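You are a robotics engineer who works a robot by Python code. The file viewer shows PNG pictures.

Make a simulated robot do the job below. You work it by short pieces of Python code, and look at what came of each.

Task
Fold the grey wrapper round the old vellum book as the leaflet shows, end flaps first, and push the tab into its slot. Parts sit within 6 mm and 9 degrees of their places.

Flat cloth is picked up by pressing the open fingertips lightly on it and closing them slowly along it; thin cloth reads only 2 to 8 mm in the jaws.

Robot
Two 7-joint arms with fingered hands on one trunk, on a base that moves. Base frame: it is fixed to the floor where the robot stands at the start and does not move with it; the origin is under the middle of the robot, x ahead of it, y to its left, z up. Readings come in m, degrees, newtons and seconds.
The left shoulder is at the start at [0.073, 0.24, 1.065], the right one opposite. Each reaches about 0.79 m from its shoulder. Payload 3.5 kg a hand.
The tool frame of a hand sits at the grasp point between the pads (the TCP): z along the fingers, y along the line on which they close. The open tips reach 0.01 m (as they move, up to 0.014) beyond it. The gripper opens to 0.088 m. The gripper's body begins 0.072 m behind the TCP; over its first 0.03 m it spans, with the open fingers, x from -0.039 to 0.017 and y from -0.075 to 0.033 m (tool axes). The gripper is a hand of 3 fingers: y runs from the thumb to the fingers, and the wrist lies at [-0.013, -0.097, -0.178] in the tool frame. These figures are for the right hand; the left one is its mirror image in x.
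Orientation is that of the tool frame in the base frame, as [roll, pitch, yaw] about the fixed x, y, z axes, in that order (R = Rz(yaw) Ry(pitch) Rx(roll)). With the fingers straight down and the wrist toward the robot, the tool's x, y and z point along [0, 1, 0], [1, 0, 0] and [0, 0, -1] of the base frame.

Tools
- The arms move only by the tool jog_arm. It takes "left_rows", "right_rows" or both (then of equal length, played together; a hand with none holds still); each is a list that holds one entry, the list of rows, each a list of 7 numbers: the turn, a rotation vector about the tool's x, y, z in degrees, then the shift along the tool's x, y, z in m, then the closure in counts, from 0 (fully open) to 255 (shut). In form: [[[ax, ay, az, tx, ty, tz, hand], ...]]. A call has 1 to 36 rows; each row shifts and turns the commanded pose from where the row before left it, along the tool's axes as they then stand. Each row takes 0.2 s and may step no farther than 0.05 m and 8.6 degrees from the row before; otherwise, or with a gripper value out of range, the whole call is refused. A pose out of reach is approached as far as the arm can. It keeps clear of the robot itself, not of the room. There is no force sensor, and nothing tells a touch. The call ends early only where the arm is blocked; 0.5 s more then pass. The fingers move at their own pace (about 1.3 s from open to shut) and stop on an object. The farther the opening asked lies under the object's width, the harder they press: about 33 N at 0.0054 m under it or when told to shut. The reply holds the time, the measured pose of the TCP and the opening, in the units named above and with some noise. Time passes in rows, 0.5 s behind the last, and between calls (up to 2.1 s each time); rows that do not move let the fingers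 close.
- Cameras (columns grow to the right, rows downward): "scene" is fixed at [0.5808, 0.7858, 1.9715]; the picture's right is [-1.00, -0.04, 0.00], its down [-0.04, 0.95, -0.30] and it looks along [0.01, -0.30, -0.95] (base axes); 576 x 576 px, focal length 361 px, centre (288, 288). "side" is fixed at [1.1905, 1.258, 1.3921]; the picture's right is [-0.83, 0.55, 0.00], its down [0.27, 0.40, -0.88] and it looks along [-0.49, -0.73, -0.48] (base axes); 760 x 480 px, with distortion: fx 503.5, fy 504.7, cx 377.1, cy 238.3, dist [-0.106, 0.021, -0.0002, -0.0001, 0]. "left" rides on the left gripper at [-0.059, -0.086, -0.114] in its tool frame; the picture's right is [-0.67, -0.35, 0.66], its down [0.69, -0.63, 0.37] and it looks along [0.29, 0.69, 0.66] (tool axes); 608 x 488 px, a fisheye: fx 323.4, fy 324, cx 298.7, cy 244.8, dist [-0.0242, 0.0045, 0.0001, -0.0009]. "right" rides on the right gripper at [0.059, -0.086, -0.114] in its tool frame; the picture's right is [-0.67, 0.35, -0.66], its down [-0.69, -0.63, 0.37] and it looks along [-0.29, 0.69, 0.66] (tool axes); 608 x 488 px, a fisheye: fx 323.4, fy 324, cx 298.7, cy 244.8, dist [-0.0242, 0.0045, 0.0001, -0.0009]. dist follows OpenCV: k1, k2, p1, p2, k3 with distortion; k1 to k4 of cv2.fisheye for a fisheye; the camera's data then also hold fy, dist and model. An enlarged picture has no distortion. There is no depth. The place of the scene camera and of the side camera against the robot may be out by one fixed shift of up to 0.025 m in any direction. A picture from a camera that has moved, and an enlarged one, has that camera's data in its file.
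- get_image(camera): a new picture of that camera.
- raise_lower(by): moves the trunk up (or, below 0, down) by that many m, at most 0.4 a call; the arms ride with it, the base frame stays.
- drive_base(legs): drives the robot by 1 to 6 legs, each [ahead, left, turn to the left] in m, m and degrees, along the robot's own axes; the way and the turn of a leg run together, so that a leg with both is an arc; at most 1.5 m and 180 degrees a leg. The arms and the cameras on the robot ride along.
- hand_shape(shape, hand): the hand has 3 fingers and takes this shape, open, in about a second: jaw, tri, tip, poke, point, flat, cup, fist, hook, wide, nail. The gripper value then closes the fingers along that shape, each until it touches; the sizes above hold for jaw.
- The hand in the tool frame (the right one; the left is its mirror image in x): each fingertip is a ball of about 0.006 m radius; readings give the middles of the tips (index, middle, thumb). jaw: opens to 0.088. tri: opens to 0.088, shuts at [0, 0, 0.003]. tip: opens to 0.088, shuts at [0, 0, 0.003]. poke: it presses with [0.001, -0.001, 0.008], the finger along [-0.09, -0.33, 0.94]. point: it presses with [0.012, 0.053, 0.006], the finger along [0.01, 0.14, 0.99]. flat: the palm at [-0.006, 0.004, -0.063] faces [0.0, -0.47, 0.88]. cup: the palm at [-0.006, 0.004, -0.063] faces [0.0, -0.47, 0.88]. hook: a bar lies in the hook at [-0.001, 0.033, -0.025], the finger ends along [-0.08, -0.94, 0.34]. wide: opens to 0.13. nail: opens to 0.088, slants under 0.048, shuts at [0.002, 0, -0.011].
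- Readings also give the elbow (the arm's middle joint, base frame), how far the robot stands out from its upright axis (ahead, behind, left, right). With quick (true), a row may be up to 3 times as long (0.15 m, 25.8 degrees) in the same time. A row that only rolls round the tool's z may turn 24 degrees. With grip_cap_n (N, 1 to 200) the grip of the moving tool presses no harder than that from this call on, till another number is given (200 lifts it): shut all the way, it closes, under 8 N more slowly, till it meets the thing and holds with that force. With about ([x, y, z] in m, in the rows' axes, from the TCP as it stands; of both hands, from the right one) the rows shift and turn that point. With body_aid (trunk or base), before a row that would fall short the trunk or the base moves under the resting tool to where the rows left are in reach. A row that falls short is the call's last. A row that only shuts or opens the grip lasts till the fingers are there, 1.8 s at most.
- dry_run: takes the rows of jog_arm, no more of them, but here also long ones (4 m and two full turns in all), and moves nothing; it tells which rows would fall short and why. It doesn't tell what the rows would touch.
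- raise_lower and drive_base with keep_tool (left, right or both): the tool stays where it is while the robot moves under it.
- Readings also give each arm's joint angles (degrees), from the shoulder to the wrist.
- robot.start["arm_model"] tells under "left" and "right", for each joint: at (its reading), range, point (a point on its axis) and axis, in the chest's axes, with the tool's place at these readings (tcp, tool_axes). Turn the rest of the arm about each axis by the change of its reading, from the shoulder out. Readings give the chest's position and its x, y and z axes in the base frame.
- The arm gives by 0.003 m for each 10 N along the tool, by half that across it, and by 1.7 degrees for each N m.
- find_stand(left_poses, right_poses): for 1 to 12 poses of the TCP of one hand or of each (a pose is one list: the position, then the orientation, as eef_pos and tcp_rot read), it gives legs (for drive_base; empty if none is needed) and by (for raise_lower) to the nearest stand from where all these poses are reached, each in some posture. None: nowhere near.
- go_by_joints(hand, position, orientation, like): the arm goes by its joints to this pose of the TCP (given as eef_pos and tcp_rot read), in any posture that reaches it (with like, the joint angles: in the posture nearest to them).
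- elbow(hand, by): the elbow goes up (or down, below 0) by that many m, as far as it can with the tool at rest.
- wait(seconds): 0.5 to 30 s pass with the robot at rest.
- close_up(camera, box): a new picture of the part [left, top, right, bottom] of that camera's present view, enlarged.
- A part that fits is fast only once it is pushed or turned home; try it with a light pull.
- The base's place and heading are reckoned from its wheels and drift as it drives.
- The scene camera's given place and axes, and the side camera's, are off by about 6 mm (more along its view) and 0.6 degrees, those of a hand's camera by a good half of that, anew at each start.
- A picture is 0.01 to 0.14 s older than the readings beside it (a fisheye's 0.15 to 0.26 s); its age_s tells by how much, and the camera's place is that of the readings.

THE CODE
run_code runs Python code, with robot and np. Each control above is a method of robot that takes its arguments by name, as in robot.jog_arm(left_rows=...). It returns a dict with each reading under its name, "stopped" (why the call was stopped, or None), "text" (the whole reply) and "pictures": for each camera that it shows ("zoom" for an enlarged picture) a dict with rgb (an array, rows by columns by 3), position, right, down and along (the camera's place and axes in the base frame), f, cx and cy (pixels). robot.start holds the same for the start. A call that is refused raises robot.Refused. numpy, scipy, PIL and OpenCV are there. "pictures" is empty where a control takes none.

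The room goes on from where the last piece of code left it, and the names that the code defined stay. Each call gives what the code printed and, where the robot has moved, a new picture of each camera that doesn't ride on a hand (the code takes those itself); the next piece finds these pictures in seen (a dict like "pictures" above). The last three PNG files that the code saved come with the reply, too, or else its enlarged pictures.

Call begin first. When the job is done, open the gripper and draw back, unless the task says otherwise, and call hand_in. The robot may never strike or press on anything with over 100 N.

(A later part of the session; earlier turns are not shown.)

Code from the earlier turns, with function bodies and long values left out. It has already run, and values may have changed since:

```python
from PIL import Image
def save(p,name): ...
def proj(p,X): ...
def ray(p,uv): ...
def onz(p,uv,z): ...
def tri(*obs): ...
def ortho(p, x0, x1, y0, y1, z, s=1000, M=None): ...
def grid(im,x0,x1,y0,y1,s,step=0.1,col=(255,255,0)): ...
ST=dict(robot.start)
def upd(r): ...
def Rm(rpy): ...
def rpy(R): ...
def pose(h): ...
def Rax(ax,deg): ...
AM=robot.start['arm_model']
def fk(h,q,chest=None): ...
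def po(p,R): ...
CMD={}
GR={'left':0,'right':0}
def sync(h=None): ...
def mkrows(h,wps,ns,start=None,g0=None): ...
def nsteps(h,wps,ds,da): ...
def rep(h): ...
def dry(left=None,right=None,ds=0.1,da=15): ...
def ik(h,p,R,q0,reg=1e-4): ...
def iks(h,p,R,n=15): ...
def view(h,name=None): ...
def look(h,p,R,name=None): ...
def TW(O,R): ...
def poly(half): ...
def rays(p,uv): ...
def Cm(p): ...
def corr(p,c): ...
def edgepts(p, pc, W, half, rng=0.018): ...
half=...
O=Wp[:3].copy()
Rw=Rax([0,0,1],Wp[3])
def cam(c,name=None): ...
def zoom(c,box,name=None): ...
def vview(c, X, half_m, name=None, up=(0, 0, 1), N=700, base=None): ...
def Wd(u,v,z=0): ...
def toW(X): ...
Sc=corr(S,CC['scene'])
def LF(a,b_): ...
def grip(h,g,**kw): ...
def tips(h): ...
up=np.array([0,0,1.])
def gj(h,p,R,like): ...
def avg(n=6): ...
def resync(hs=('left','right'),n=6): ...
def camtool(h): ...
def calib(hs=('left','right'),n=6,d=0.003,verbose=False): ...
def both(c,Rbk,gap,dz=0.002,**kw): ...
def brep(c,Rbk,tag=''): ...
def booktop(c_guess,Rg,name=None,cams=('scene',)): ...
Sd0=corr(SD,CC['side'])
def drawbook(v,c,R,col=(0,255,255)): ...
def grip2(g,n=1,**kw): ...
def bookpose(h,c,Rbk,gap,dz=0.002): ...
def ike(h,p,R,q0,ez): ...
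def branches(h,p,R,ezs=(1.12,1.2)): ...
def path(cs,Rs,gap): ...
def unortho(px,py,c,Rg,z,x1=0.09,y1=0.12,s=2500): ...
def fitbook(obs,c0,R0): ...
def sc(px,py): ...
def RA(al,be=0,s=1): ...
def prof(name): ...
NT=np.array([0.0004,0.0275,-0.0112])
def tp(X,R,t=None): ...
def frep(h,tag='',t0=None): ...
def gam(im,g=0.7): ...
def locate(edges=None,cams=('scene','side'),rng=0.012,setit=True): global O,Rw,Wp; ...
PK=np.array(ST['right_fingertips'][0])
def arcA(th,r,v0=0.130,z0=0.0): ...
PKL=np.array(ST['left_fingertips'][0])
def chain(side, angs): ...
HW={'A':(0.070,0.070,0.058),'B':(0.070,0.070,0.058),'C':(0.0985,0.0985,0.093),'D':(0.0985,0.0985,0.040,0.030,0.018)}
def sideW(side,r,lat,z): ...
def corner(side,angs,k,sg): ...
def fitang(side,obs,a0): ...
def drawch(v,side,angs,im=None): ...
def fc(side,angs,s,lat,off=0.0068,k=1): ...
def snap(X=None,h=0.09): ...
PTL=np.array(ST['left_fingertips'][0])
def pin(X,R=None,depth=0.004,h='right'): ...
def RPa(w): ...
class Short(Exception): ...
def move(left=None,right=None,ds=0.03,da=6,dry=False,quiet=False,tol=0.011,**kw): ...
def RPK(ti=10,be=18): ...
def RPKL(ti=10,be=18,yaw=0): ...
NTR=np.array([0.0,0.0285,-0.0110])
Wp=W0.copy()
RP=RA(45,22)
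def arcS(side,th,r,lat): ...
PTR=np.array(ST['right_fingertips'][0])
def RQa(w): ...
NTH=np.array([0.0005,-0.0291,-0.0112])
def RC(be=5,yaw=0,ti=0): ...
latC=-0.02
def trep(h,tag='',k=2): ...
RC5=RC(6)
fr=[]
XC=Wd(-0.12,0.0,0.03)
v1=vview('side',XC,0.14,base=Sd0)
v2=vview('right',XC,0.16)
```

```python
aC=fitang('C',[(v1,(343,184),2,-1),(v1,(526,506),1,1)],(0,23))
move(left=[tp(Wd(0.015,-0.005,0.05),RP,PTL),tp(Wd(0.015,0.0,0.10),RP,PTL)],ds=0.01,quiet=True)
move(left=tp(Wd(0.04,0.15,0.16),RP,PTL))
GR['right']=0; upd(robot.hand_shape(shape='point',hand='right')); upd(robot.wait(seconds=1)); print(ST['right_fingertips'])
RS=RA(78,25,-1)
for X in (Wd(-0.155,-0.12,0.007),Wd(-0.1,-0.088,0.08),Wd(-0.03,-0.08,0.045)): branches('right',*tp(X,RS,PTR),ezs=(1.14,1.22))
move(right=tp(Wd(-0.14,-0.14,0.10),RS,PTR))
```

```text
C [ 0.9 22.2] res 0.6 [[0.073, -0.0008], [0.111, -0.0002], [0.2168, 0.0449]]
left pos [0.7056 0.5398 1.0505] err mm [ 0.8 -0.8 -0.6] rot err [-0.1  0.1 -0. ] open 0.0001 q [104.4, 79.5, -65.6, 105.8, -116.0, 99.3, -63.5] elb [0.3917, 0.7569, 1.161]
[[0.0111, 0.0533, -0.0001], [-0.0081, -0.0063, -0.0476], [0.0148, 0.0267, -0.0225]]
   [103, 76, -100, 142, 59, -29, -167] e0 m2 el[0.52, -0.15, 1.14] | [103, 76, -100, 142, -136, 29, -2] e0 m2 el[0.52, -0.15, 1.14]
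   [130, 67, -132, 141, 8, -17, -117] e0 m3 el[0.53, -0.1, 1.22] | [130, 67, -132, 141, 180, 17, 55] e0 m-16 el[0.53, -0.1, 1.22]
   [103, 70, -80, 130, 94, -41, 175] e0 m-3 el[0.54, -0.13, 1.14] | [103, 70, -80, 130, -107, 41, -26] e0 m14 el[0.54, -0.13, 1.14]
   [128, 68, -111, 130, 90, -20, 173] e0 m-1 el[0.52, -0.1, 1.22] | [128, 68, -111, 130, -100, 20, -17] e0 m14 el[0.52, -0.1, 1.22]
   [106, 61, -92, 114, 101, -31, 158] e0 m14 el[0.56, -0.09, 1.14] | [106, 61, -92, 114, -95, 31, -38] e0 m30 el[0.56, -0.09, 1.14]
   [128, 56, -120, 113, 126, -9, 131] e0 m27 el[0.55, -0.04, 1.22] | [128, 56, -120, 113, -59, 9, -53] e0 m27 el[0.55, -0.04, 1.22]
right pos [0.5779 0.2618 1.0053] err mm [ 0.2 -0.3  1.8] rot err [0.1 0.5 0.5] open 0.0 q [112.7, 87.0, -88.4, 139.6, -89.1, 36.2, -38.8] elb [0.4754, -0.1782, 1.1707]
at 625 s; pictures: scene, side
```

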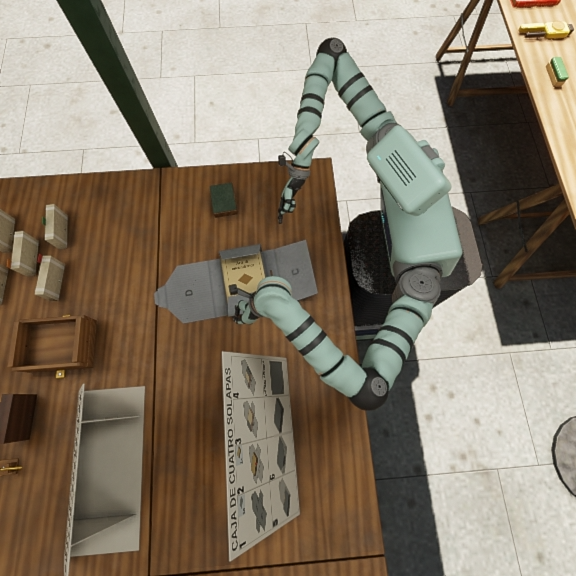

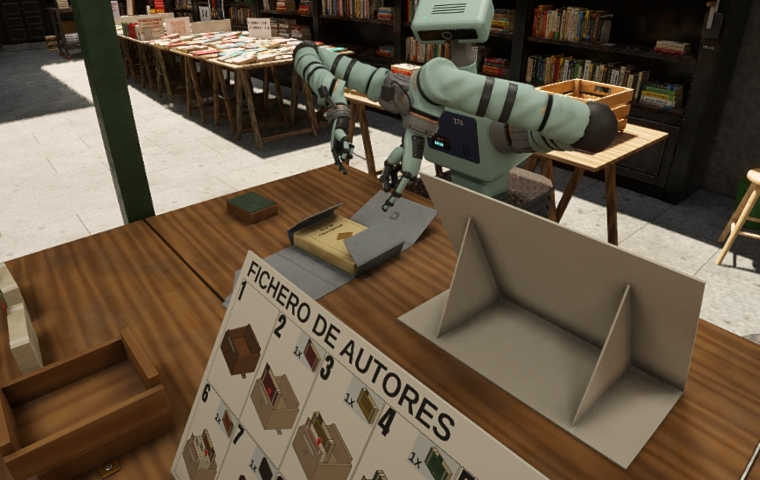

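```python
RS=RA(76,12,-1)
for X in (Wd(-0.16,-0.12,0.007),Wd(-0.1,-0.088,0.08),Wd(-0.03,-0.08,0.045)): branches('right',*tp(X,RS,PTR),ezs=(1.14,))
move(right=[tp(Wd(-0.16,-0.118,0.05),RS,PTR),tp(Wd(-0.16,-0.112,0.014),RS,PTR)],ds=0.015); calib(('right',),n=4)
print(toW(tips('right')).round(4))
move(right=[tp(Wd(-0.16,-0.108,0.0075),RS,PTR),tp(Wd(-0.16,-0.088,0.0075),RS,PTR)],ds=0.004); frep('right')
fr=[]; fr.append(vview('right',Wd(-0.15,-0.09,0.02),0.07,N=560)['rgb'])
seq=[((1,28),0.050),((5,34),0.049),((12,37),0.048),((20,39),0.047),((30,42),0.046)]
move(right=[tp(fc('C',a,s,-0.088,0.008),RS,PTR) for a,s in seq],ds=0.004); 
fr.append(vview('right',Wd(-0.13,-0.09,0.04),0.08,N=560)['rgb']); snap(Wd(-0.1,0,0.05),0.15)
Image.fromarray(gam(np.hstack(fr))).save('a.png')
```

```text
[105, 75, -94, 137, 99, -35, 172] e0 m0 el[0.53, -0.14, 1.14] | [105, 75, -94, 137, -99, 35, -26] e0 m7 el[0.53, -0.14, 1.14]
   [105, 67, -77, 122, 120, -52, 168] e0 m4 el[0.55, -0.11, 1.14] | [105, 67, -77, 122, -88, 52, -39] e0 m22 el[0.55, -0.11, 1.14]
   [108, 58, -89, 105, 127, -46, 151] e0 m21 el[0.57, -0.07, 1.14] | [108, 58, -89, 105, -76, 46, -53] e0 m39 el[0.57, -0.07, 1.14]
right pos [0.5621 0.2883 0.9238] err mm [ 0.6 -0.5  0.4] rot err [0.4 0.2 0.2] open 0.0 q [106.1, 74.6, -93.2, 136.8, -98.5, 35.8, -26.0] elb [0.5251, -0.1401, 1.1441]
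right mean [ 0.76 -1.82  0.51  0.26  0.17  0.33  1.91 -3.25  0.62  0.24  0.05  0.27] sd [0.75 0.19 0.49 0.   0.   0.   0.19 0.45 0.91 0.04 0.04 0.04]
[[-0.1599 -0.1139  0.0147]
 [-0.1928 -0.1461  0.0784]
 [-0.1626 -0.1294  0.0459]]
right pos [0.5558 0.3136 0.9166] err mm [-0.2  1.4 -0.3] rot err [-0.2  0.2 -0.2] open 0.0 q [104.1, 67.8, -92.1, 135.5, -108.5, 37.2, -15.4] elb [0.5434, -0.1154, 1.1383]
 arm [ 0.1  1.4 -0.3] tip(cmd) [-160.7  -88.5    7. ] f [11.1 53.3 -0.1] [ 14.8  26.7 -22.5]
right pos [0.5858 0.3204 0.9679] err mm [-1.6  0.8 -0.9] rot err [-0.4  0.2 -0.5] open 0.0 q [110.0, 68.8, -87.9, 128.7, -89.9, 42.2, -30.3] elb [0.5357, -0.1143, 1.167]
at 636 s; pictures: scene, side, a.png
```

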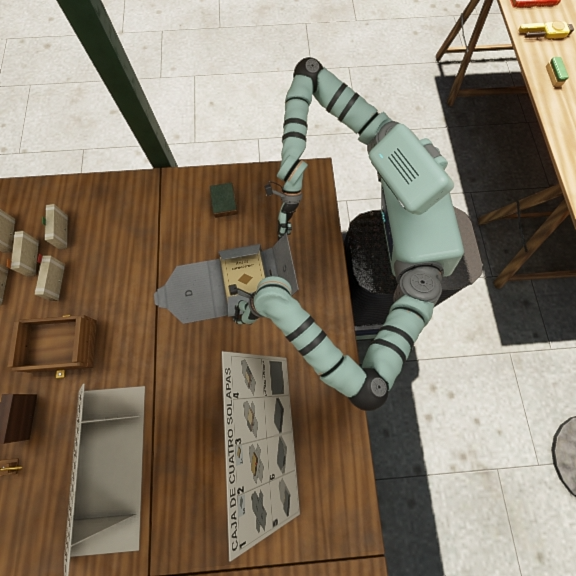

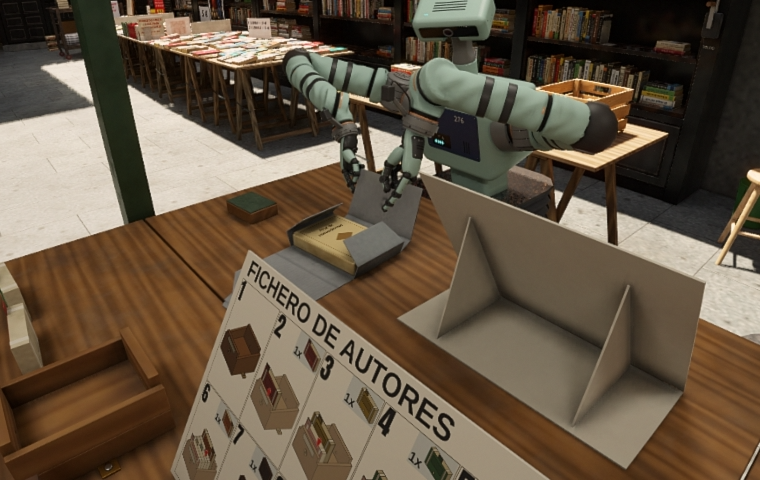

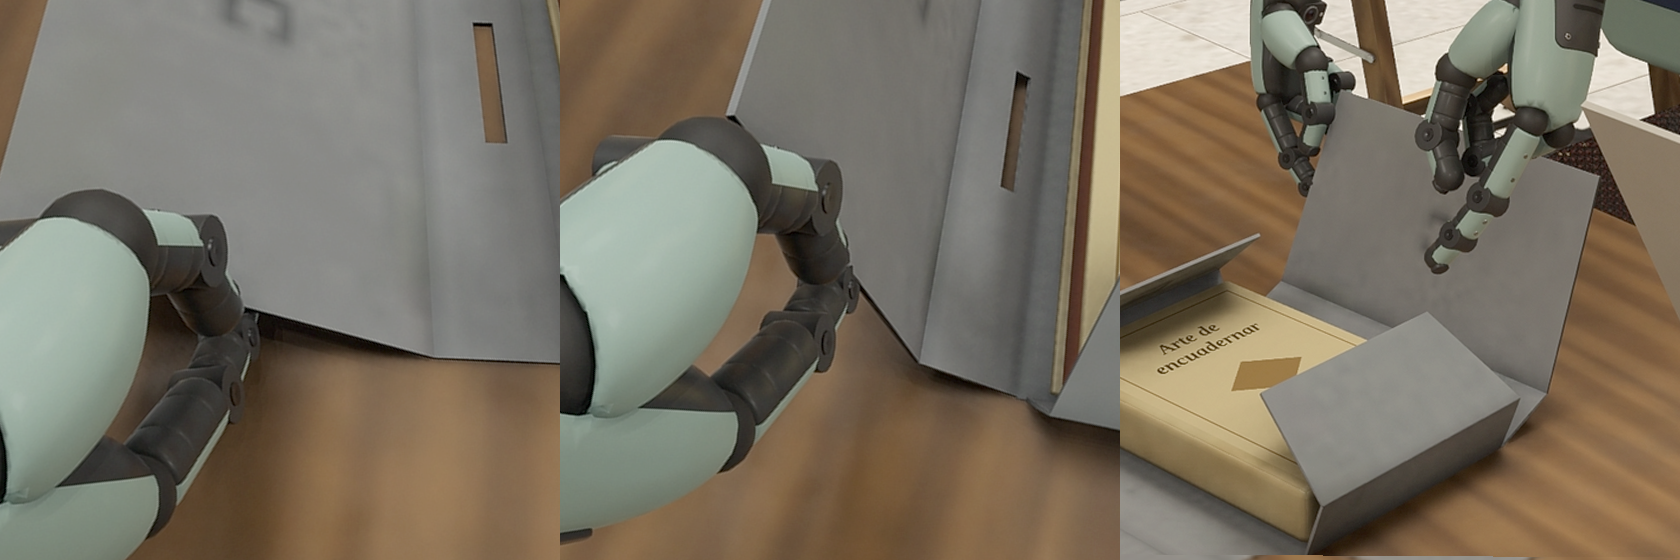

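```python
v1=vview('side',Wd(-0.1,0,0.05),0.15,base=Sd0,N=560)
locate([7,8,9,15,16,17])
aC=fitang('C',[(v1,(221,91),2,-1),(v1,(479,176),2,1),(v1,(428,394),1,1),(v1,(161,281),1,-1)],(25,45))
RS=RA(74,30,-1); fr=[]
move(right=[tp(fc('C',(37,44),0.046,-0.087,0.008),RA(75,22,-1),PTR),tp(fc('C',(45,47),0.046,-0.084,0.0075),RS,PTR),tp(fc('C',(52,51),0.045,-0.079,0.007),RS,PTR)],ds=0.004,da=2)
fr.append(vview('right',Wd(-0.10,-0.07,0.05),0.09,N=560)['rgb']); snap(Wd(-0.1,0,0.05),0.15)
Image.fromarray(gam(np.hstack(fr))).save('a.png')
```

```text
wrapper [ 0.7168  0.4275  0.8617 13.4647] shift [ 0.6 -0.1  0. ] 0.23 n 80 med 0.12
C [23.4 44.5] res 0.9 [[0.073, -0.0008], [0.1079, 0.0143], [0.1513, 0.1208]]
right pos [0.6061 0.3372 0.9746] err mm [-0.5  2.6  0.3] rot err [-0.4  0.7  0.1] open 0.0808 q [111.4, 66.6, -89.9, 131.9, -120.9, 40.3, -12.0] elb [0.5443, -0.1015, 1.169]
at 639 s; pictures: scene, side, a.png
```

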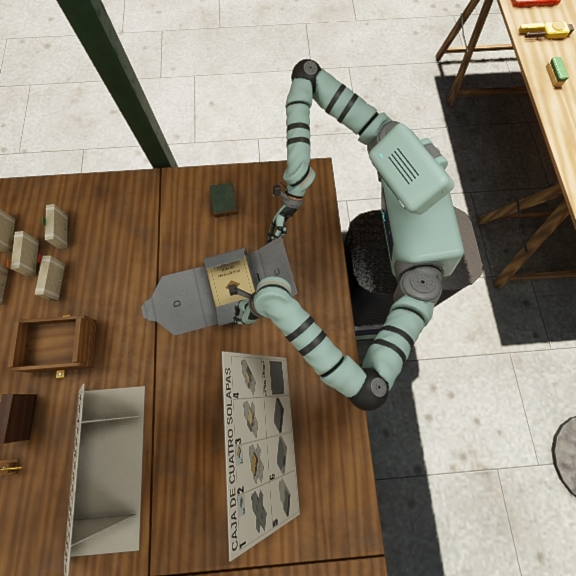

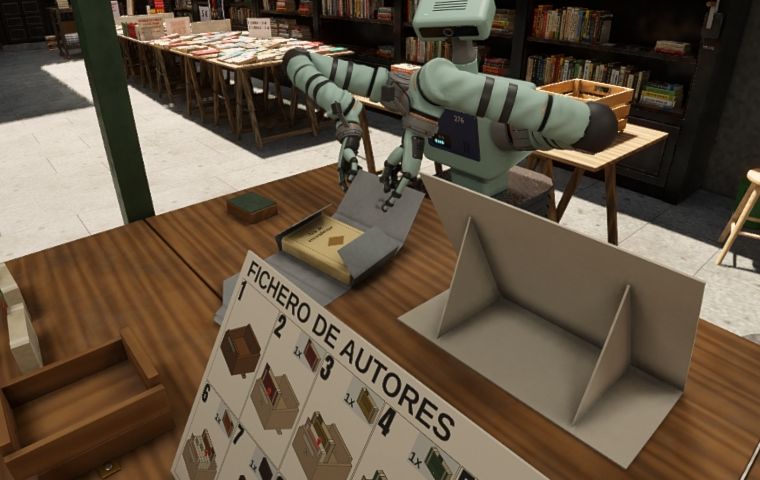

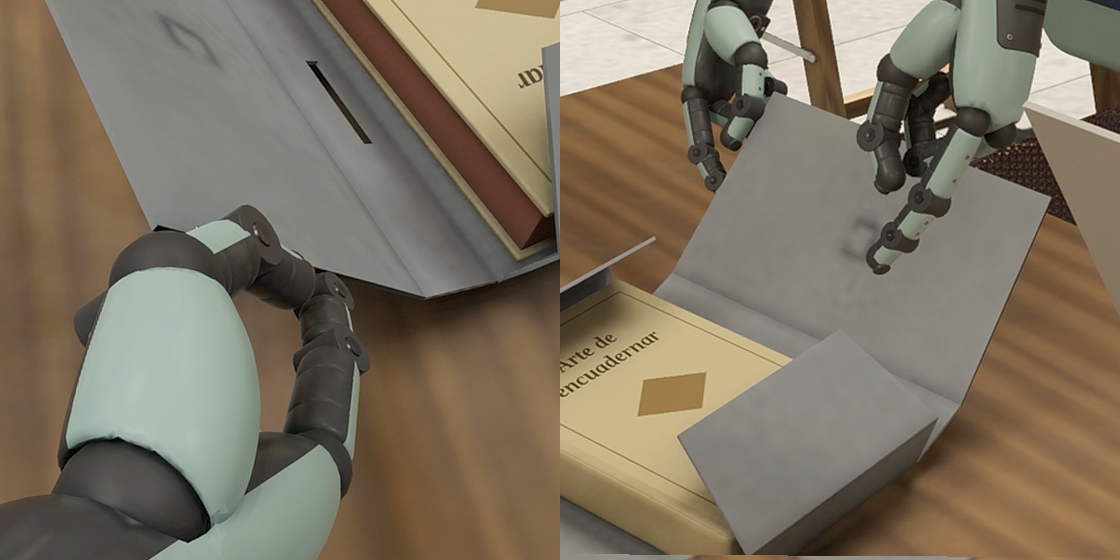

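```python
X=CMD['right'][0]
move(right=[(X+Rw@[-0.025,-0.008,-0.025],None),(X+Rw@[-0.03,-0.04,-0.03],None),(X+Rw@[-0.02,-0.08,0.03],None)],ds=0.006)
move(left=(CMD['left'][0]+Rw@[-0.06,0.05,0.06],None))
zs=zoom('scene',[130,190,330,390],'a.png')
```

```text
right pos [0.6054 0.2525 1.0055] err mm [-0.4  0.4  1.2] rot err [-0.4  0.3 -0.1] open 0.0808 q [115.5, 86.2, -93.1, 137.2, -97.4, 36.7, -36.6] elb [0.4713, -0.1768, 1.1829]
left pos [0.6328 0.5759 1.111 ] err mm [-2.   0.6 -0.1] rot err [-0.2  0.1  0.1] open 0.0001 q [108.2, 92.5, -59.9, 112.4, -110.4, 108.9, -71.1] elb [0.3247, 0.7816, 1.1854]
at 646 s; pictures: scene, side, a.png
```

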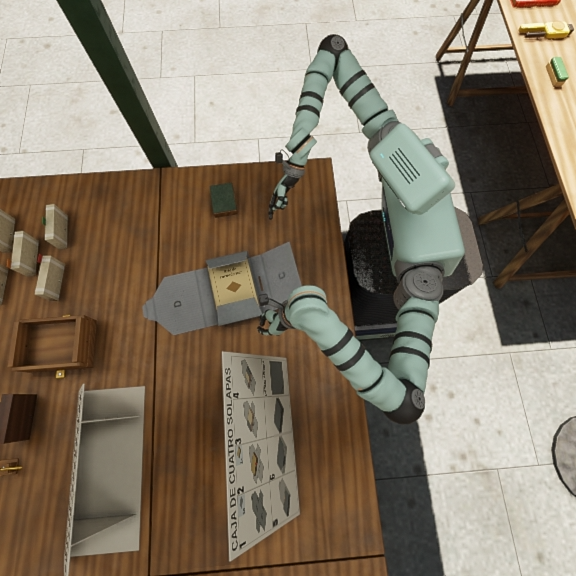

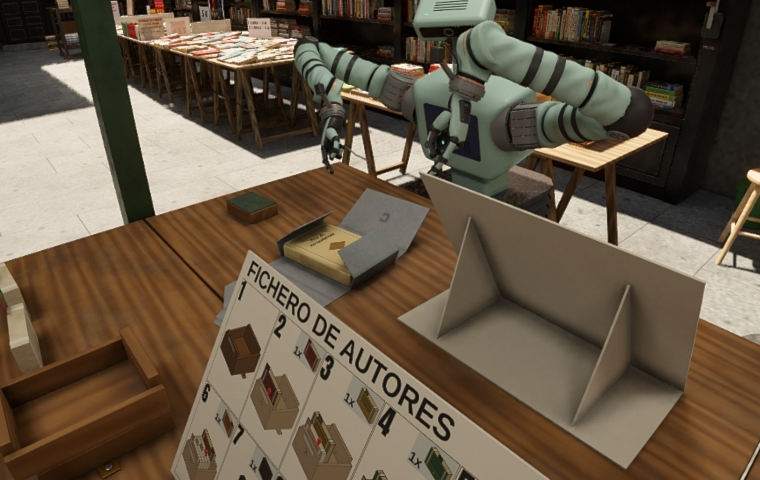

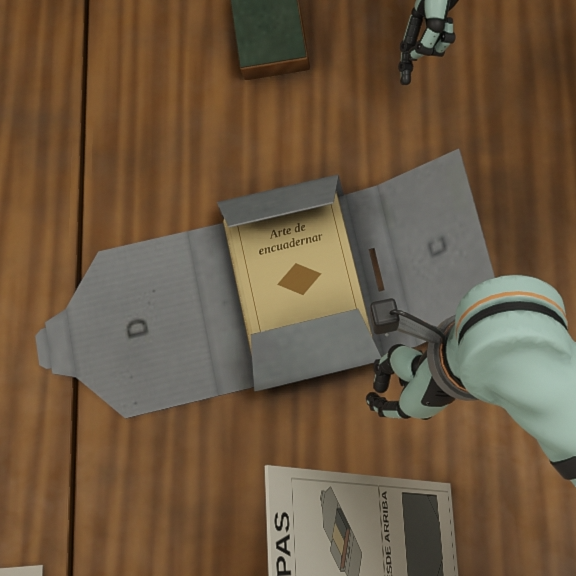

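```python
def seed(p,uvm,uvp):
    global Wp,O,Rw
    a=onz(p,uvm,Wp[2]); b=onz(p,uvp,Wp[2]); d=b-a; yaw=np.degrees(np.arctan2(d[1],d[0]))-90; R=Rax([0,0,1],yaw)
    c=(a+b)/2-R@[0.216,0,0]; Wp=np.r_[c,yaw]; O=c.copy(); Rw=R
seed(zs,(99,251),(127,417)); DE=[7,8,9,15,16,17]; locate(DE)
Bt=Wd(0.004,0,0.016); booktop(Bt,Rw,'b.png',('scene',))
RL=RA(50,25); RR=RA(50,25,-1)
branches('left',*tp(Wd(0.095,0.094,0.012),RL,PTL),ezs=(1.15,)); branches('right',*tp(Wd(0.095,-0.094,0.012),RR,PTR),ezs=(1.15,))
p,R=tp(Wd(0.095,0.094,0.012),RL,PTL); print(p+R@[0.013,-0.097,-0.178])
```

```text
wrapper [ 0.7508  0.4555  0.8617 16.5423] shift [2.3 1.8 0. ] -0.47 n 72 med 0.15
   [108, 66, -100, 90, 105, -55, 161] e0 m11 el[0.45, 0.71, 1.15] | [108, 66, -100, 90, -104, 55, -48] e0 m47 el[0.45, 0.71, 1.15]
   [119, 24, -112, 56, 134, -50, 140] e0 m30 el[0.58, 0.11, 1.15] | [119, 24, -112, 56, -73, 50, -67] e0 m35 el[0.58, 0.11, 1.15]
[0.68913867 0.57702616 1.07008134]
at 646 s; pictures: b.png
```

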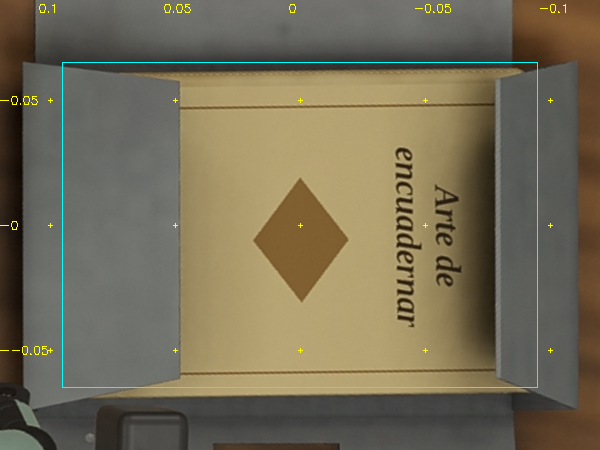

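```python
RL=RA(42,22); RR=RA(42,25,-1)
move(right=tp(Wd(-0.02,-0.17,0.17),RR,PTR))
move(left=tp(Wd(0.06,0.095,0.16),RL,PTL),right=tp(Wd(0.06,-0.10,0.16),RR,PTR))
move(left=[tp(Wd(0.112,0.097,0.09),RL,PTL),tp(Wd(0.112,0.097,0.012),RL,PTL)],right=[tp(Wd(0.112,-0.097,0.09),RR,PTR),tp(Wd(0.112,-0.097,0.012),RR,PTR)],ds=0.012)
vview('side',Wd(0.05,0,0.04),0.17,'a.png',base=Sd0); vview('scene',Wd(0.05,0,0.04),0.17,'b.png',up=Rw[:,0]);
```

```text
right pos [0.7457 0.3161 1.0572] err mm [ 1.5 -0.8 -1.6] rot err [-0.1  0.2  0.1] open 0.0808 q [135.8, 52.6, -101.1, 93.6, -93.9, 74.2, -55.0] elb [0.5355, -0.0133, 1.2557]
left pos [0.768  0.5203 1.0465] err mm [-1.   1.1 -2.7] rot err [-0.1 -0.2  0.3] open 0.0001 q [107.5, 66.2, -68.5, 91.1, -124.4, 104.0, -63.9] elb [0.4474, 0.7139, 1.1595]
right pos [0.8018 0.4073 1.0472] err mm [ 0.9  0.5 -1.6] rot err [-0.1  0.2  0.1] open 0.0808 q [131.2, 30.8, -99.6, 62.7, -91.0, 77.1, -65.2] elb [0.5595, 0.0994, 1.2266]
left pos [0.8177 0.5379 0.9003] err mm [-0.6  2.  -0.9] rot err [-0.4 -0.   0.1] open 0.0001 q [91.9, 58.5, -70.0, 82.5, -128.3, 85.8, -59.8] elb [0.4722, 0.7054, 1.0829]
right pos [0.8518 0.4253 0.8979] err mm [ 1.9  0.9 -2.9] rot err [-0.1  0.2  0.1] open 0.0808 q [114.8, 18.4, -101.1, 45.8, -93.3, 64.9, -66.9] elb [0.5837, 0.141, 1.126]
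at 655 s; pictures: scene, side, a.png, b.png
```

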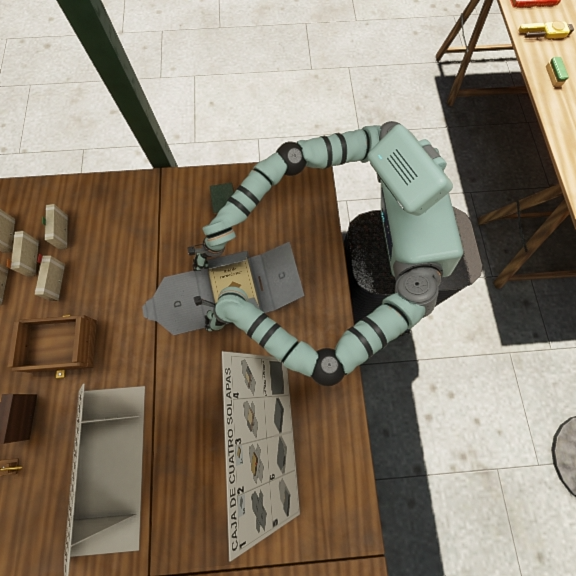

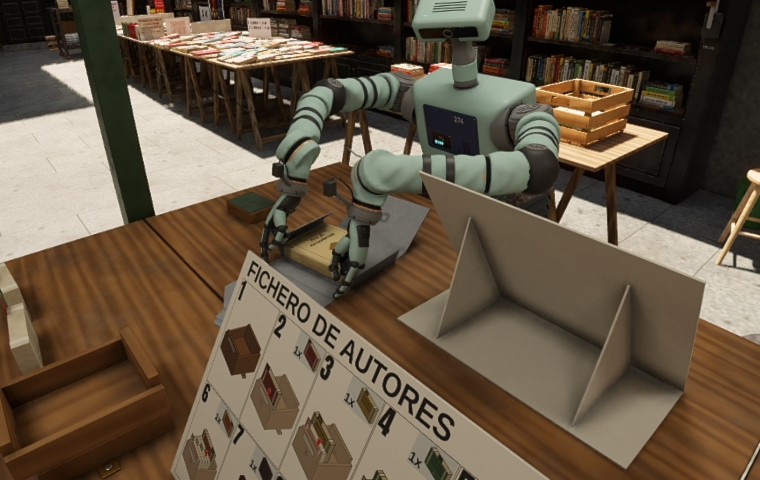

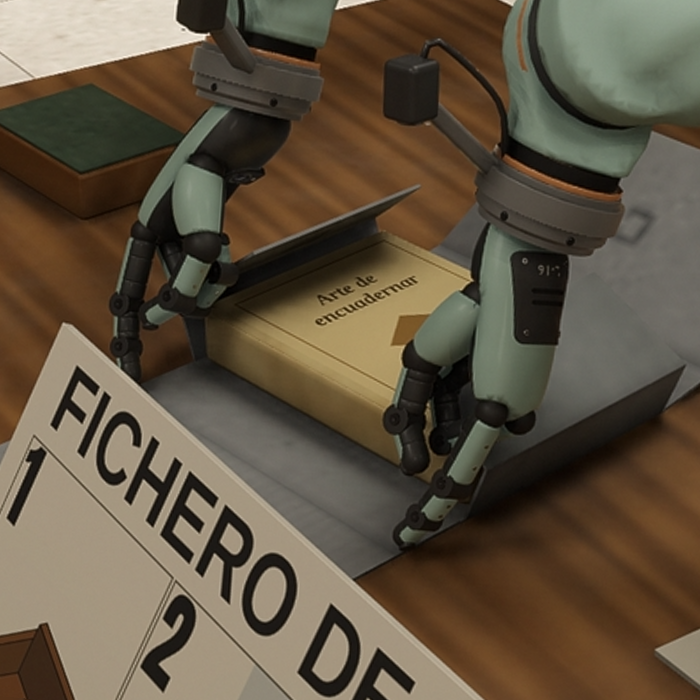

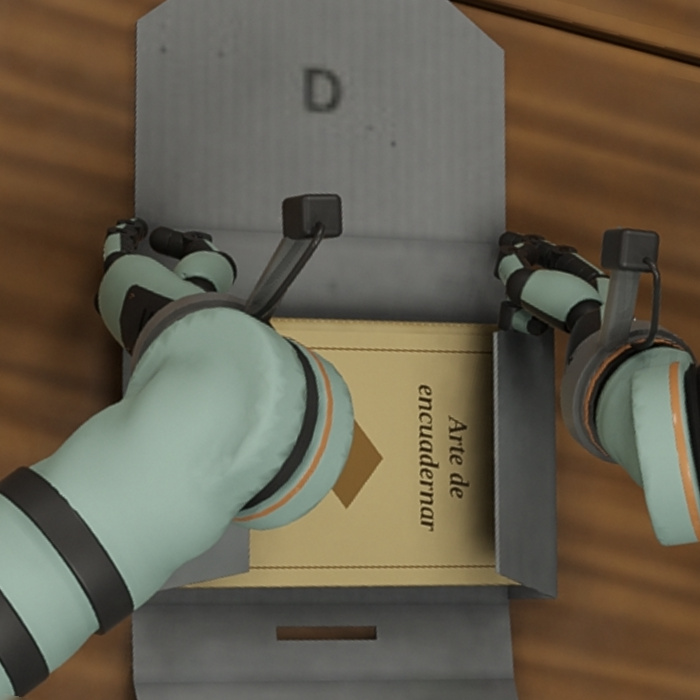

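```python
Dl=Rw@[-0.05,-0.004,0]; Dr=Rw@[-0.046,-0.004,0]
move(left=(CMD['left'][0]+Dl,None),right=(CMD['right'][0]+Dr,None),ds=0.003)
def relocate(edges=DE):
    # coarse search on D outline in the scene camera, then refine
    global Wp,O,Rw
    uv=proj(Sc,Wd(0.1,0)); p=zoom('scene',[uv[0]-100,uv[1]-100,uv[0]+100,uv[1]+100]); rgb=p['rgb'].astype(float)
    sat=(rgb[...,0]-rgb[...,2])/(rgb.sum(-1)/3+1); P=poly(half); I=[];Ou=[]
    for i in [7,8,9,12,15,16,17]:
        a,b=P[i],P[i+1]; L=np.linalg.norm(b-a); t=(b-a)/L; n=np.array([-t[1],t[0]])
        for s in np.arange(0.003,L,0.006): I.append(a+t*s-n*0.003); Ou.append(a+t*s+n*0.003)
    I=np.c_[I,np.zeros(len(I))];Ou=np.c_[Ou,np.zeros(len(Ou))]; g=np.clip(sat,0.1,0.6); best=(-1e9,)
    for dy in np.arange(-14,14.1,1.5):
        R=Rax([0,0,1],Wp[3]+dy); du,dv=np.meshgrid(np.arange(-0.12,0.06,0.003),np.arange(-0.06,0.06,0.003)); C=O+np.c_[du.ravel(),dv.ravel(),0*du.ravel()]@Rw.T
        def sm(Q):
            u=proj(p,C[:,None,:]+(Q@R.T)[None]); return g[np.clip(u[...,1].round().astype(int),0,575),np.clip(u[...,0].round().astype(int),0,575)]
        sc_=(sm(Ou)-sm(I)).mean(1); k=sc_.argmax()
        if sc_[k]>best[0]: best=(sc_[k],C[k],Wp[3]+dy)
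    print('coarse',round(best[0],2),(toW(best[1])*1000).round(),round(best[2]-Wp[3],1))
    Wp=np.r_[best[1],best[2]]; O=best[1].copy(); Rw=Rax([0,0,1],best[2]); locate(edges,rng=0.009)
relocate()
Bt=Wd(0.004,0,0.016); booktop(Bt,Rw,'b.png',('scene',)); vview('side',Wd(0.05,0,0.04),0.17,'a.png',base=Sd0);
```

```text
left pos [0.7696 0.5203 0.902 ] err mm [-1.9  2.5  0.8] rot err [-0.4 -0.1  0.2] open 0.0001 q [90.6, 64.0, -69.7, 97.4, -130.9, 88.1, -51.0] elb [0.45, 0.722, 1.088]
right pos [0.8063 0.4068 0.9013] err mm [-0.7 -0.7  0.5] rot err [-0.1  0.2  0.1] open 0.0808 q [118.6, 28.2, -103.4, 69.1, -98.9, 61.1, -50.1] elb [0.584, 0.0946, 1.1532]
coarse 0.42 [-48.   0.   0.] -0.5
wrapper [ 0.705   0.4392  0.8617 17.061 ] shift [-0.5 -2.6  0. ] 1.02 n 51 med 0.12
at 659 s; pictures: scene, side, b.png, a.png
```

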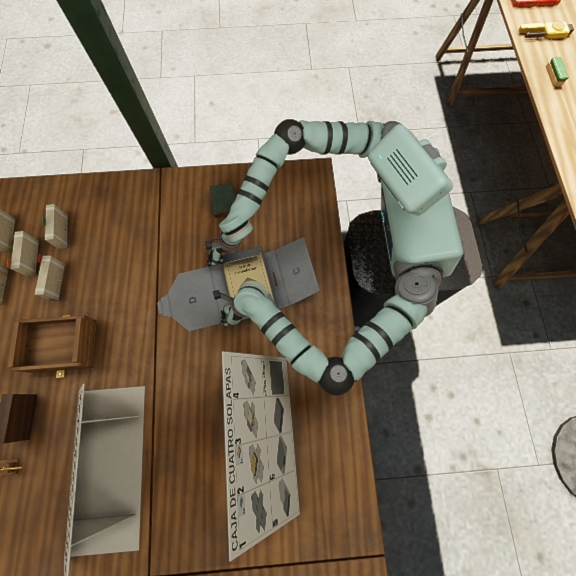

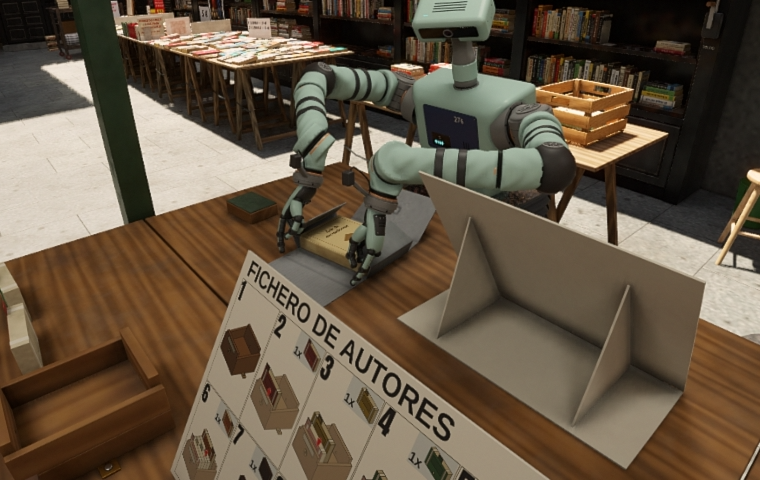

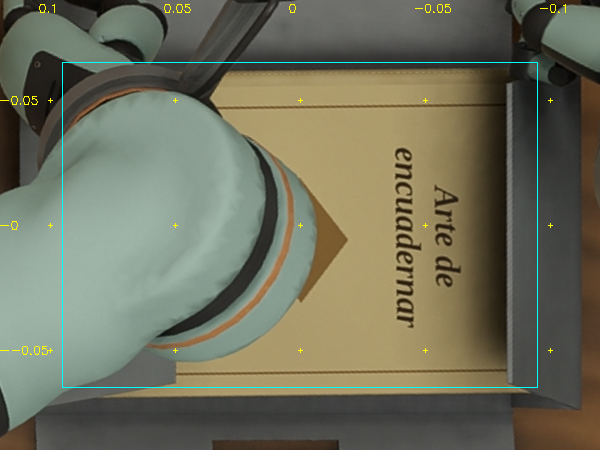

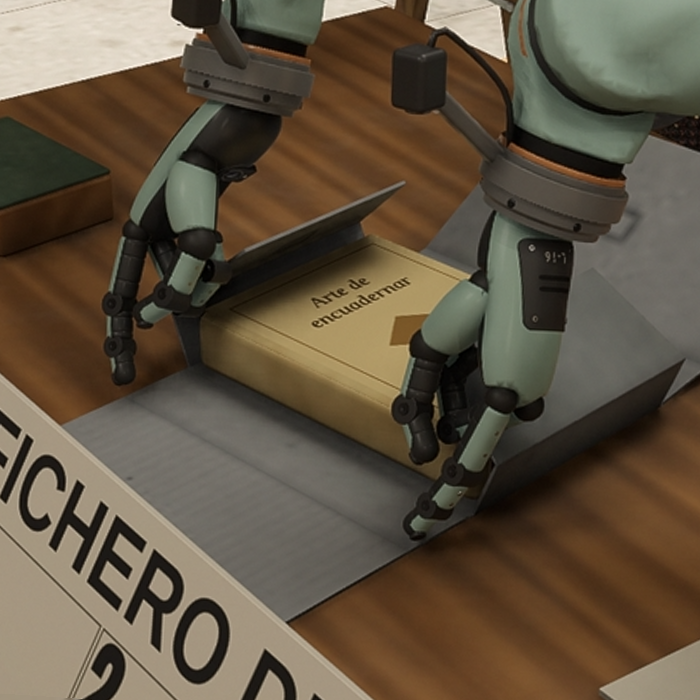

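```python
import inspect
print(Wp)
for h in ('left','right'): print(h,pose(h)[0],tips(h))
```

```text
[ 0.70500391  0.43917314  0.8616555  17.06095078]
left [0.7696 0.5203 0.902 ] [[0.78044578 0.5650267  0.8726969 ]
 [0.74039157 0.54001846 0.93589483]
 [0.77204098 0.55717608 0.9065251 ]]
right [0.8063 0.4068 0.9013] [[0.84204866 0.37641934 0.87565222]
 [0.79112009 0.37395281 0.93388363]
 [0.82995245 0.37823489 0.90603454]]
at 659 s; pictures: none, as the robot has not moved
```

```python
print(PTL,PTR,PK,PKL,NT,NTR,NTH,HW)
v=vview('side',Wd(0,0,0.03),0.25,'a.png',base=Sd0)
uv=proj(Sc,Wd(0.03,0)); zoom('scene',[uv[0]-110,uv[1]-110,uv[0]+110,uv[1]+110],'b.png')
cam('scene','c.png')
```

```text
[-0.0123  0.0523 -0.0004] [0.0119 0.0528 0.0003] [ 0.0025 -0.001   0.0022] [-0.0019 -0.0005  0.0021] [ 0.0004  0.0275 -0.0112] [ 0.      0.0285 -0.011 ] [ 0.0005 -0.0291 -0.0112] {'A': (0.07, 0.07, 0.058), 'B': (0.07, 0.07, 0.058), 'C': (0.0985, 0.0985, 0.093), 'D': (0.0985, 0.0985, 0.04, 0.03, 0.018)}
at 659 s; pictures: a.png, b.png, c.png
```

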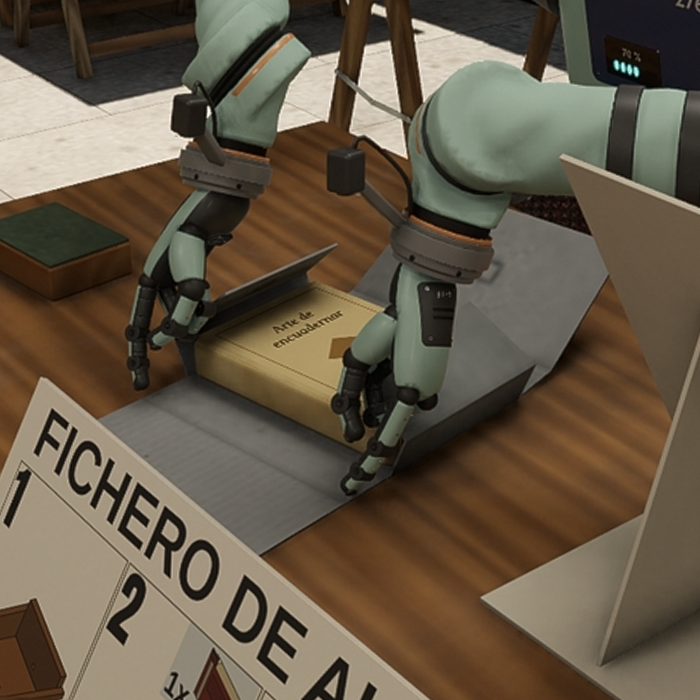

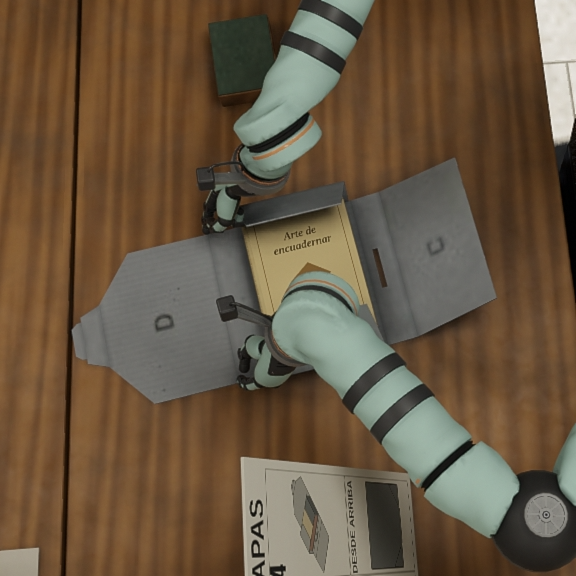

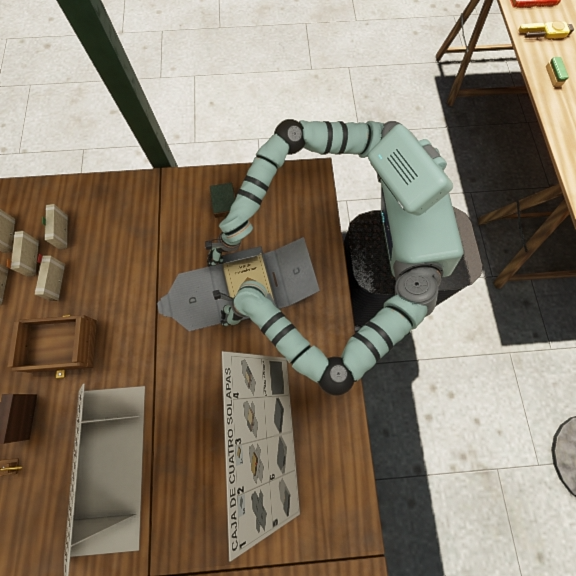

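```python
U=Rw[:,0];V=Rw[:,1]
pl,Rl=CMD['left']; pr,Rr=CMD['right']
move(left=[(pl+U*0.006+up*0.002,Rl),(pl+U*0.006+V*0.02+up*0.06,Rl),(pl-U*0.02+V*0.03+up*0.11,Rl)],
     right=[(pr+U*0.005+up*0.002,Rr),(pr+U*0.005-V*0.03+up*0.06,Rr),(pr-U*0.08-V*0.08+up*0.11,Rr)],ds=0.015)
locate(DE)
va=vview('side',Wd(-0.1,0,0.03),0.17,'a.png',base=Sd0)
uv=proj(Sc,Wd(-0.08,0)); vb=zoom('scene',[uv[0]-65,uv[1]-65,uv[0]+65,uv[1]+65],'b.png')
vc=cam('right','c.png')
```

```text
left pos [0.7431 0.5422 1.0099] err mm [-0.5  1.6 -1.3] rot err [-0.4 -0.   0.1] open 0.0001 q [101.5, 72.7, -67.5, 100.2, -123.6, 99.3, -59.9] elb [0.4212, 0.7415, 1.1472]
right pos [0.7551 0.3078 1.01  ] err mm [ 1.1  0.2 -0.8] rot err [-0.1  0.2  0. ] open 0.0808 q [130.9, 52.9, -102.2, 96.3, -97.7, 69.0, -50.6] elb [0.5463, -0.0172, 1.2378]
wrapper [ 0.705   0.4392  0.8617 17.0585] shift [-0.  0.  0.] -0.0 n 72 med 0.11
at 662 s; pictures: scene, side, a.png, b.png, c.png
```

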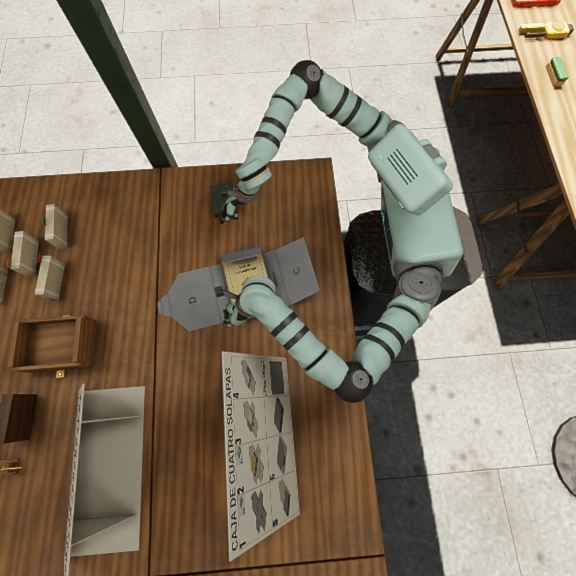

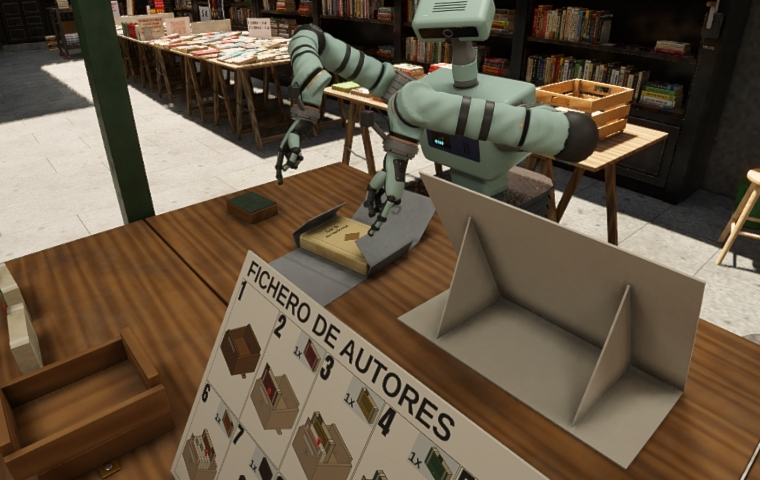

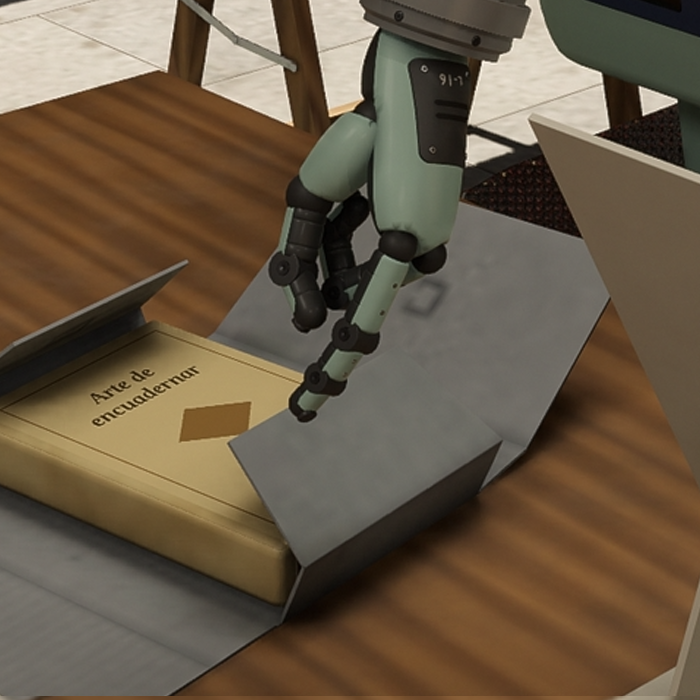

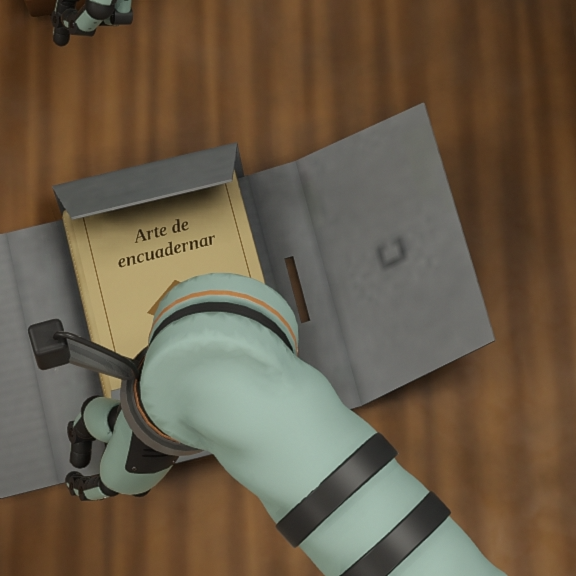

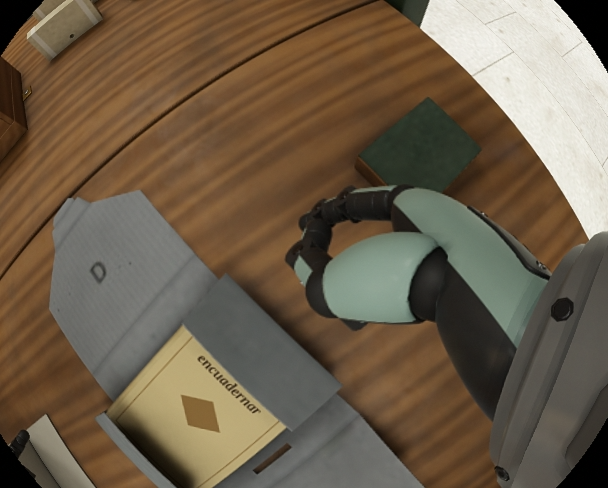

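```python
aC=fitang('C',[(vb,(424,103),2,-1),(vb,(494,340),2,1),(vb,(296,161),1,-1),(vb,(359,408),1,1),(va,(525,451),1,1)],(12,15))
qR=ST['right_joints'] if 'right_joints' in ST else None
print([k for k in ST if 'right' in k])
for X,R in [(Wd(-0.215,0,0.045),RA(42,35,-1)),(Wd(-0.215,0,0.045),RA(42,25,-1)),(Wd(-0.11,0,0.007),RA(42,30,-1)),(Wd(-0.04,0,0.047),RA(42,30,-1))]:
    print('R');branches('right',*tp(X,R,PTR),ezs=(1.15,1.25))
for X,R in [(Wd(0.1,0,0.004),RA(50,10,1)),(Wd(0.1,0,0.004),RA(50,18,1))]:
    print('L');branches('left',*tp(X,R,PTL),ezs=(1.12,1.2))
print(AM['right']['range'])
```

```text
C [ 7.1 27.4] res 2.1 [[0.073, -0.0008], [0.1107, 0.0039], [0.2055, 0.0689]]
['right_eef_pos', 'right_tcp_rot', 'right_opening', 'right_shape', 'right_fingertips', 'right_joint angles', 'right_elbow', "right joints allow a turn about the tool's z of", 'right_sd', 'right hand out of reach, approached as far as the arm can']
R
   [118, 18, -80, 134, 105, -118, -99] e0 m10 el[0.57, 0.15, 1.15] | [118, 18, -80, 134, -154, 118, 2] e0 m10 el[0.57, 0.15, 1.15]
   [140, 19, -92, 134, 97, -88, -105] e0 m10 el[0.52, 0.16, 1.25] | [140, 19, -92, 134, -134, 88, 24] e0 m10 el[0.52, 0.16, 1.25]
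R
   [117, 22, -76, 130, 110, -109, -112] e0 m14 el[0.58, 0.13, 1.15] | [117, 22, -76, 130, -140, 109, -2] e0 m14 el[0.58, 0.13, 1.15]
   [138, 25, -91, 130, 105, -80, -120] e0 m14 el[0.54, 0.13, 1.25] | [138, 25, -91, 130, -120, 80, 15] e0 m14 el[0.54, 0.13, 1.25]
R
   [117, 25, -90, 117, 92, -90, -132] e0 m27 el[0.59, 0.11, 1.15] | [117, 25, -90, 117, -141, 90, -4] e0 m23 el[0.59, 0.11, 1.15]
   [141, 21, -110, 116, 90, -59, -132] e0 m28 el[0.53, 0.15, 1.25] | [141, 21, -110, 116, -122, 59, 16] e0 m28 el[0.53, 0.15, 1.25]
R
   [116, 27, -84, 103, 97, -88, -149] e0 m23 el[0.59, 0.1, 1.15] | [116, 27, -84, 103, -135, 88, -21] e0 m29 el[0.59, 0.1, 1.15]
   [139, 24, -109, 103, 101, -57, -154] e0 m18 el[0.54, 0.14, 1.25] | [139, 24, -109, 103, -109, 57, -4] e0 m31 el[0.54, 0.14, 1.25]
L
   [104, 52, -85, 80, 120, -78, 171] e0 m1 el[0.5, 0.66, 1.12] | [104, 51, -85, 80, -104, 78, -53] e0 m60 el[0.5, 0.66, 1.12]
   [125, 47, -121, 80, 140, -55, 155] e0 m17 el[0.5, 0.62, 1.2] | [125, 47, -121, 80, -69, 55, -54] e0 m26 el[0.5, 0.62, 1.2]
L
   [103, 54, -86, 90, 107, -72, 178] e0 m-6 el[0.49, 0.67, 1.12] | [103, 54, -86, 90, -113, 72, -42] e0 m51 el[0.49, 0.67, 1.12]
   [124, 50, -118, 89, 120, -48, 168] e0 m4 el[0.49, 0.63, 1.2] | [124, 50, -118, 89, -86, 48, -38] e0 m29 el[0.49, 0.63, 1.2]
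[[-66.0, 170.0], [-23.0, 147.0], [-147.0, 147.0], [2.0, 144.0], [-164.0, 164.0], [-164.0, 164.0], [-172.0, 172.0]]
at 662 s; pictures: none, as the robot has not moved
```

```python
RLp=RA(42,15,1); RRc=RA(42,30,-1)
Xp=Wd(0.105,0.0,0)
move(left=[tp(Xp+up*0.11,RLp,PTL),tp(Xp+up*0.03,RLp,PTL),tp(Xp+up*0.009,RLp,PTL)],ds=0.015)
frep('left','above')
move(left=tp(Xp+up*0.002,RLp,PTL),ds=0.002,quiet=True); frep('left','pin')
move(right=[tp(Wd(-0.1,-0.17,0.13),RRc,PTR),tp(Wd(-0.225,-0.10,0.12),RRc,PTR),tp(Wd(-0.228,0.0,0.09),RRc,PTR),tp(Wd(-0.222,0.0,0.054),RRc,PTR)],ds=0.02)
frep('right')
va=vview('side',Wd(-0.05,0,0.05),0.22,'a.png',base=Sd0)
```

```text
left pos [0.7953 0.4264 0.9009] err mm [-1.6 -0.1 -0.1] rot err [-0.2  0.   0.4] open 0.0001 q [98.2, 47.1, -73.2, 82.2, -127.3, 94.5, -51.3] elb [0.5084, 0.6467, 1.0911]
above arm [-1.5  0.4 -0.1] tip(cmd) [103.7   0.8   7.7] f [-10.7  53.5  -0.2] [-13.8  26.  -22.8]
pin arm [-2.9  1.   4.1] tip(cmd) [103.6  -2.4   2.9] f [-11.2  49.7   0.3] [-13.8  26.  -22.8]
Traceback (most recent call last):
  File "code100", line 6, in <module>
    move(right=[tp(Wd(-0.1,-0.17,0.13),RRc,PTR),tp(Wd(-0.225,-0.10,0.12),RRc,PTR),tp(Wd(-0.228,0.0,0.09),RRc,PTR),tp(Wd(-0.222,0.0,0.054),RRc,PTR)],ds=0.02)
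    ~~~~^^^^^^^^^^^^^^^^^^^^^^^^^^^^^^^^^^^^^^^^^^^^^^^^^^^^^^^^^^^^^^^^^^^^^^^^^^^^^^^^^^^^^^^^^^^^^^^^^^^^^^^^^^^^^^^^^^^^^^^^^^^^^^^^^^^^^^^^^^^^^^^^^^^^
  File "code64", line 13, in move
    if 'every row is in reach' not in d or 'short' in d: raise Short(d)
                                                         ^^^^^^^^^^^^^^
Short: right hand would fall short: row 14, 15 (row 14: joint 1, 4 at its end (1 is at the shoulder); short by 0.018 m and 0.0 degrees; another posture of the arm reaches the last pose; with body_aid the robot looks for a place from which the rows are in reach)
right fingertips at the last pose, as now bent (base frame): [[0.492, 0.376, 0.916], [0.437, 0.371, 0.971], [0.477, 0.376, 0.947]]
at 667 s; pictures: scene, side
```

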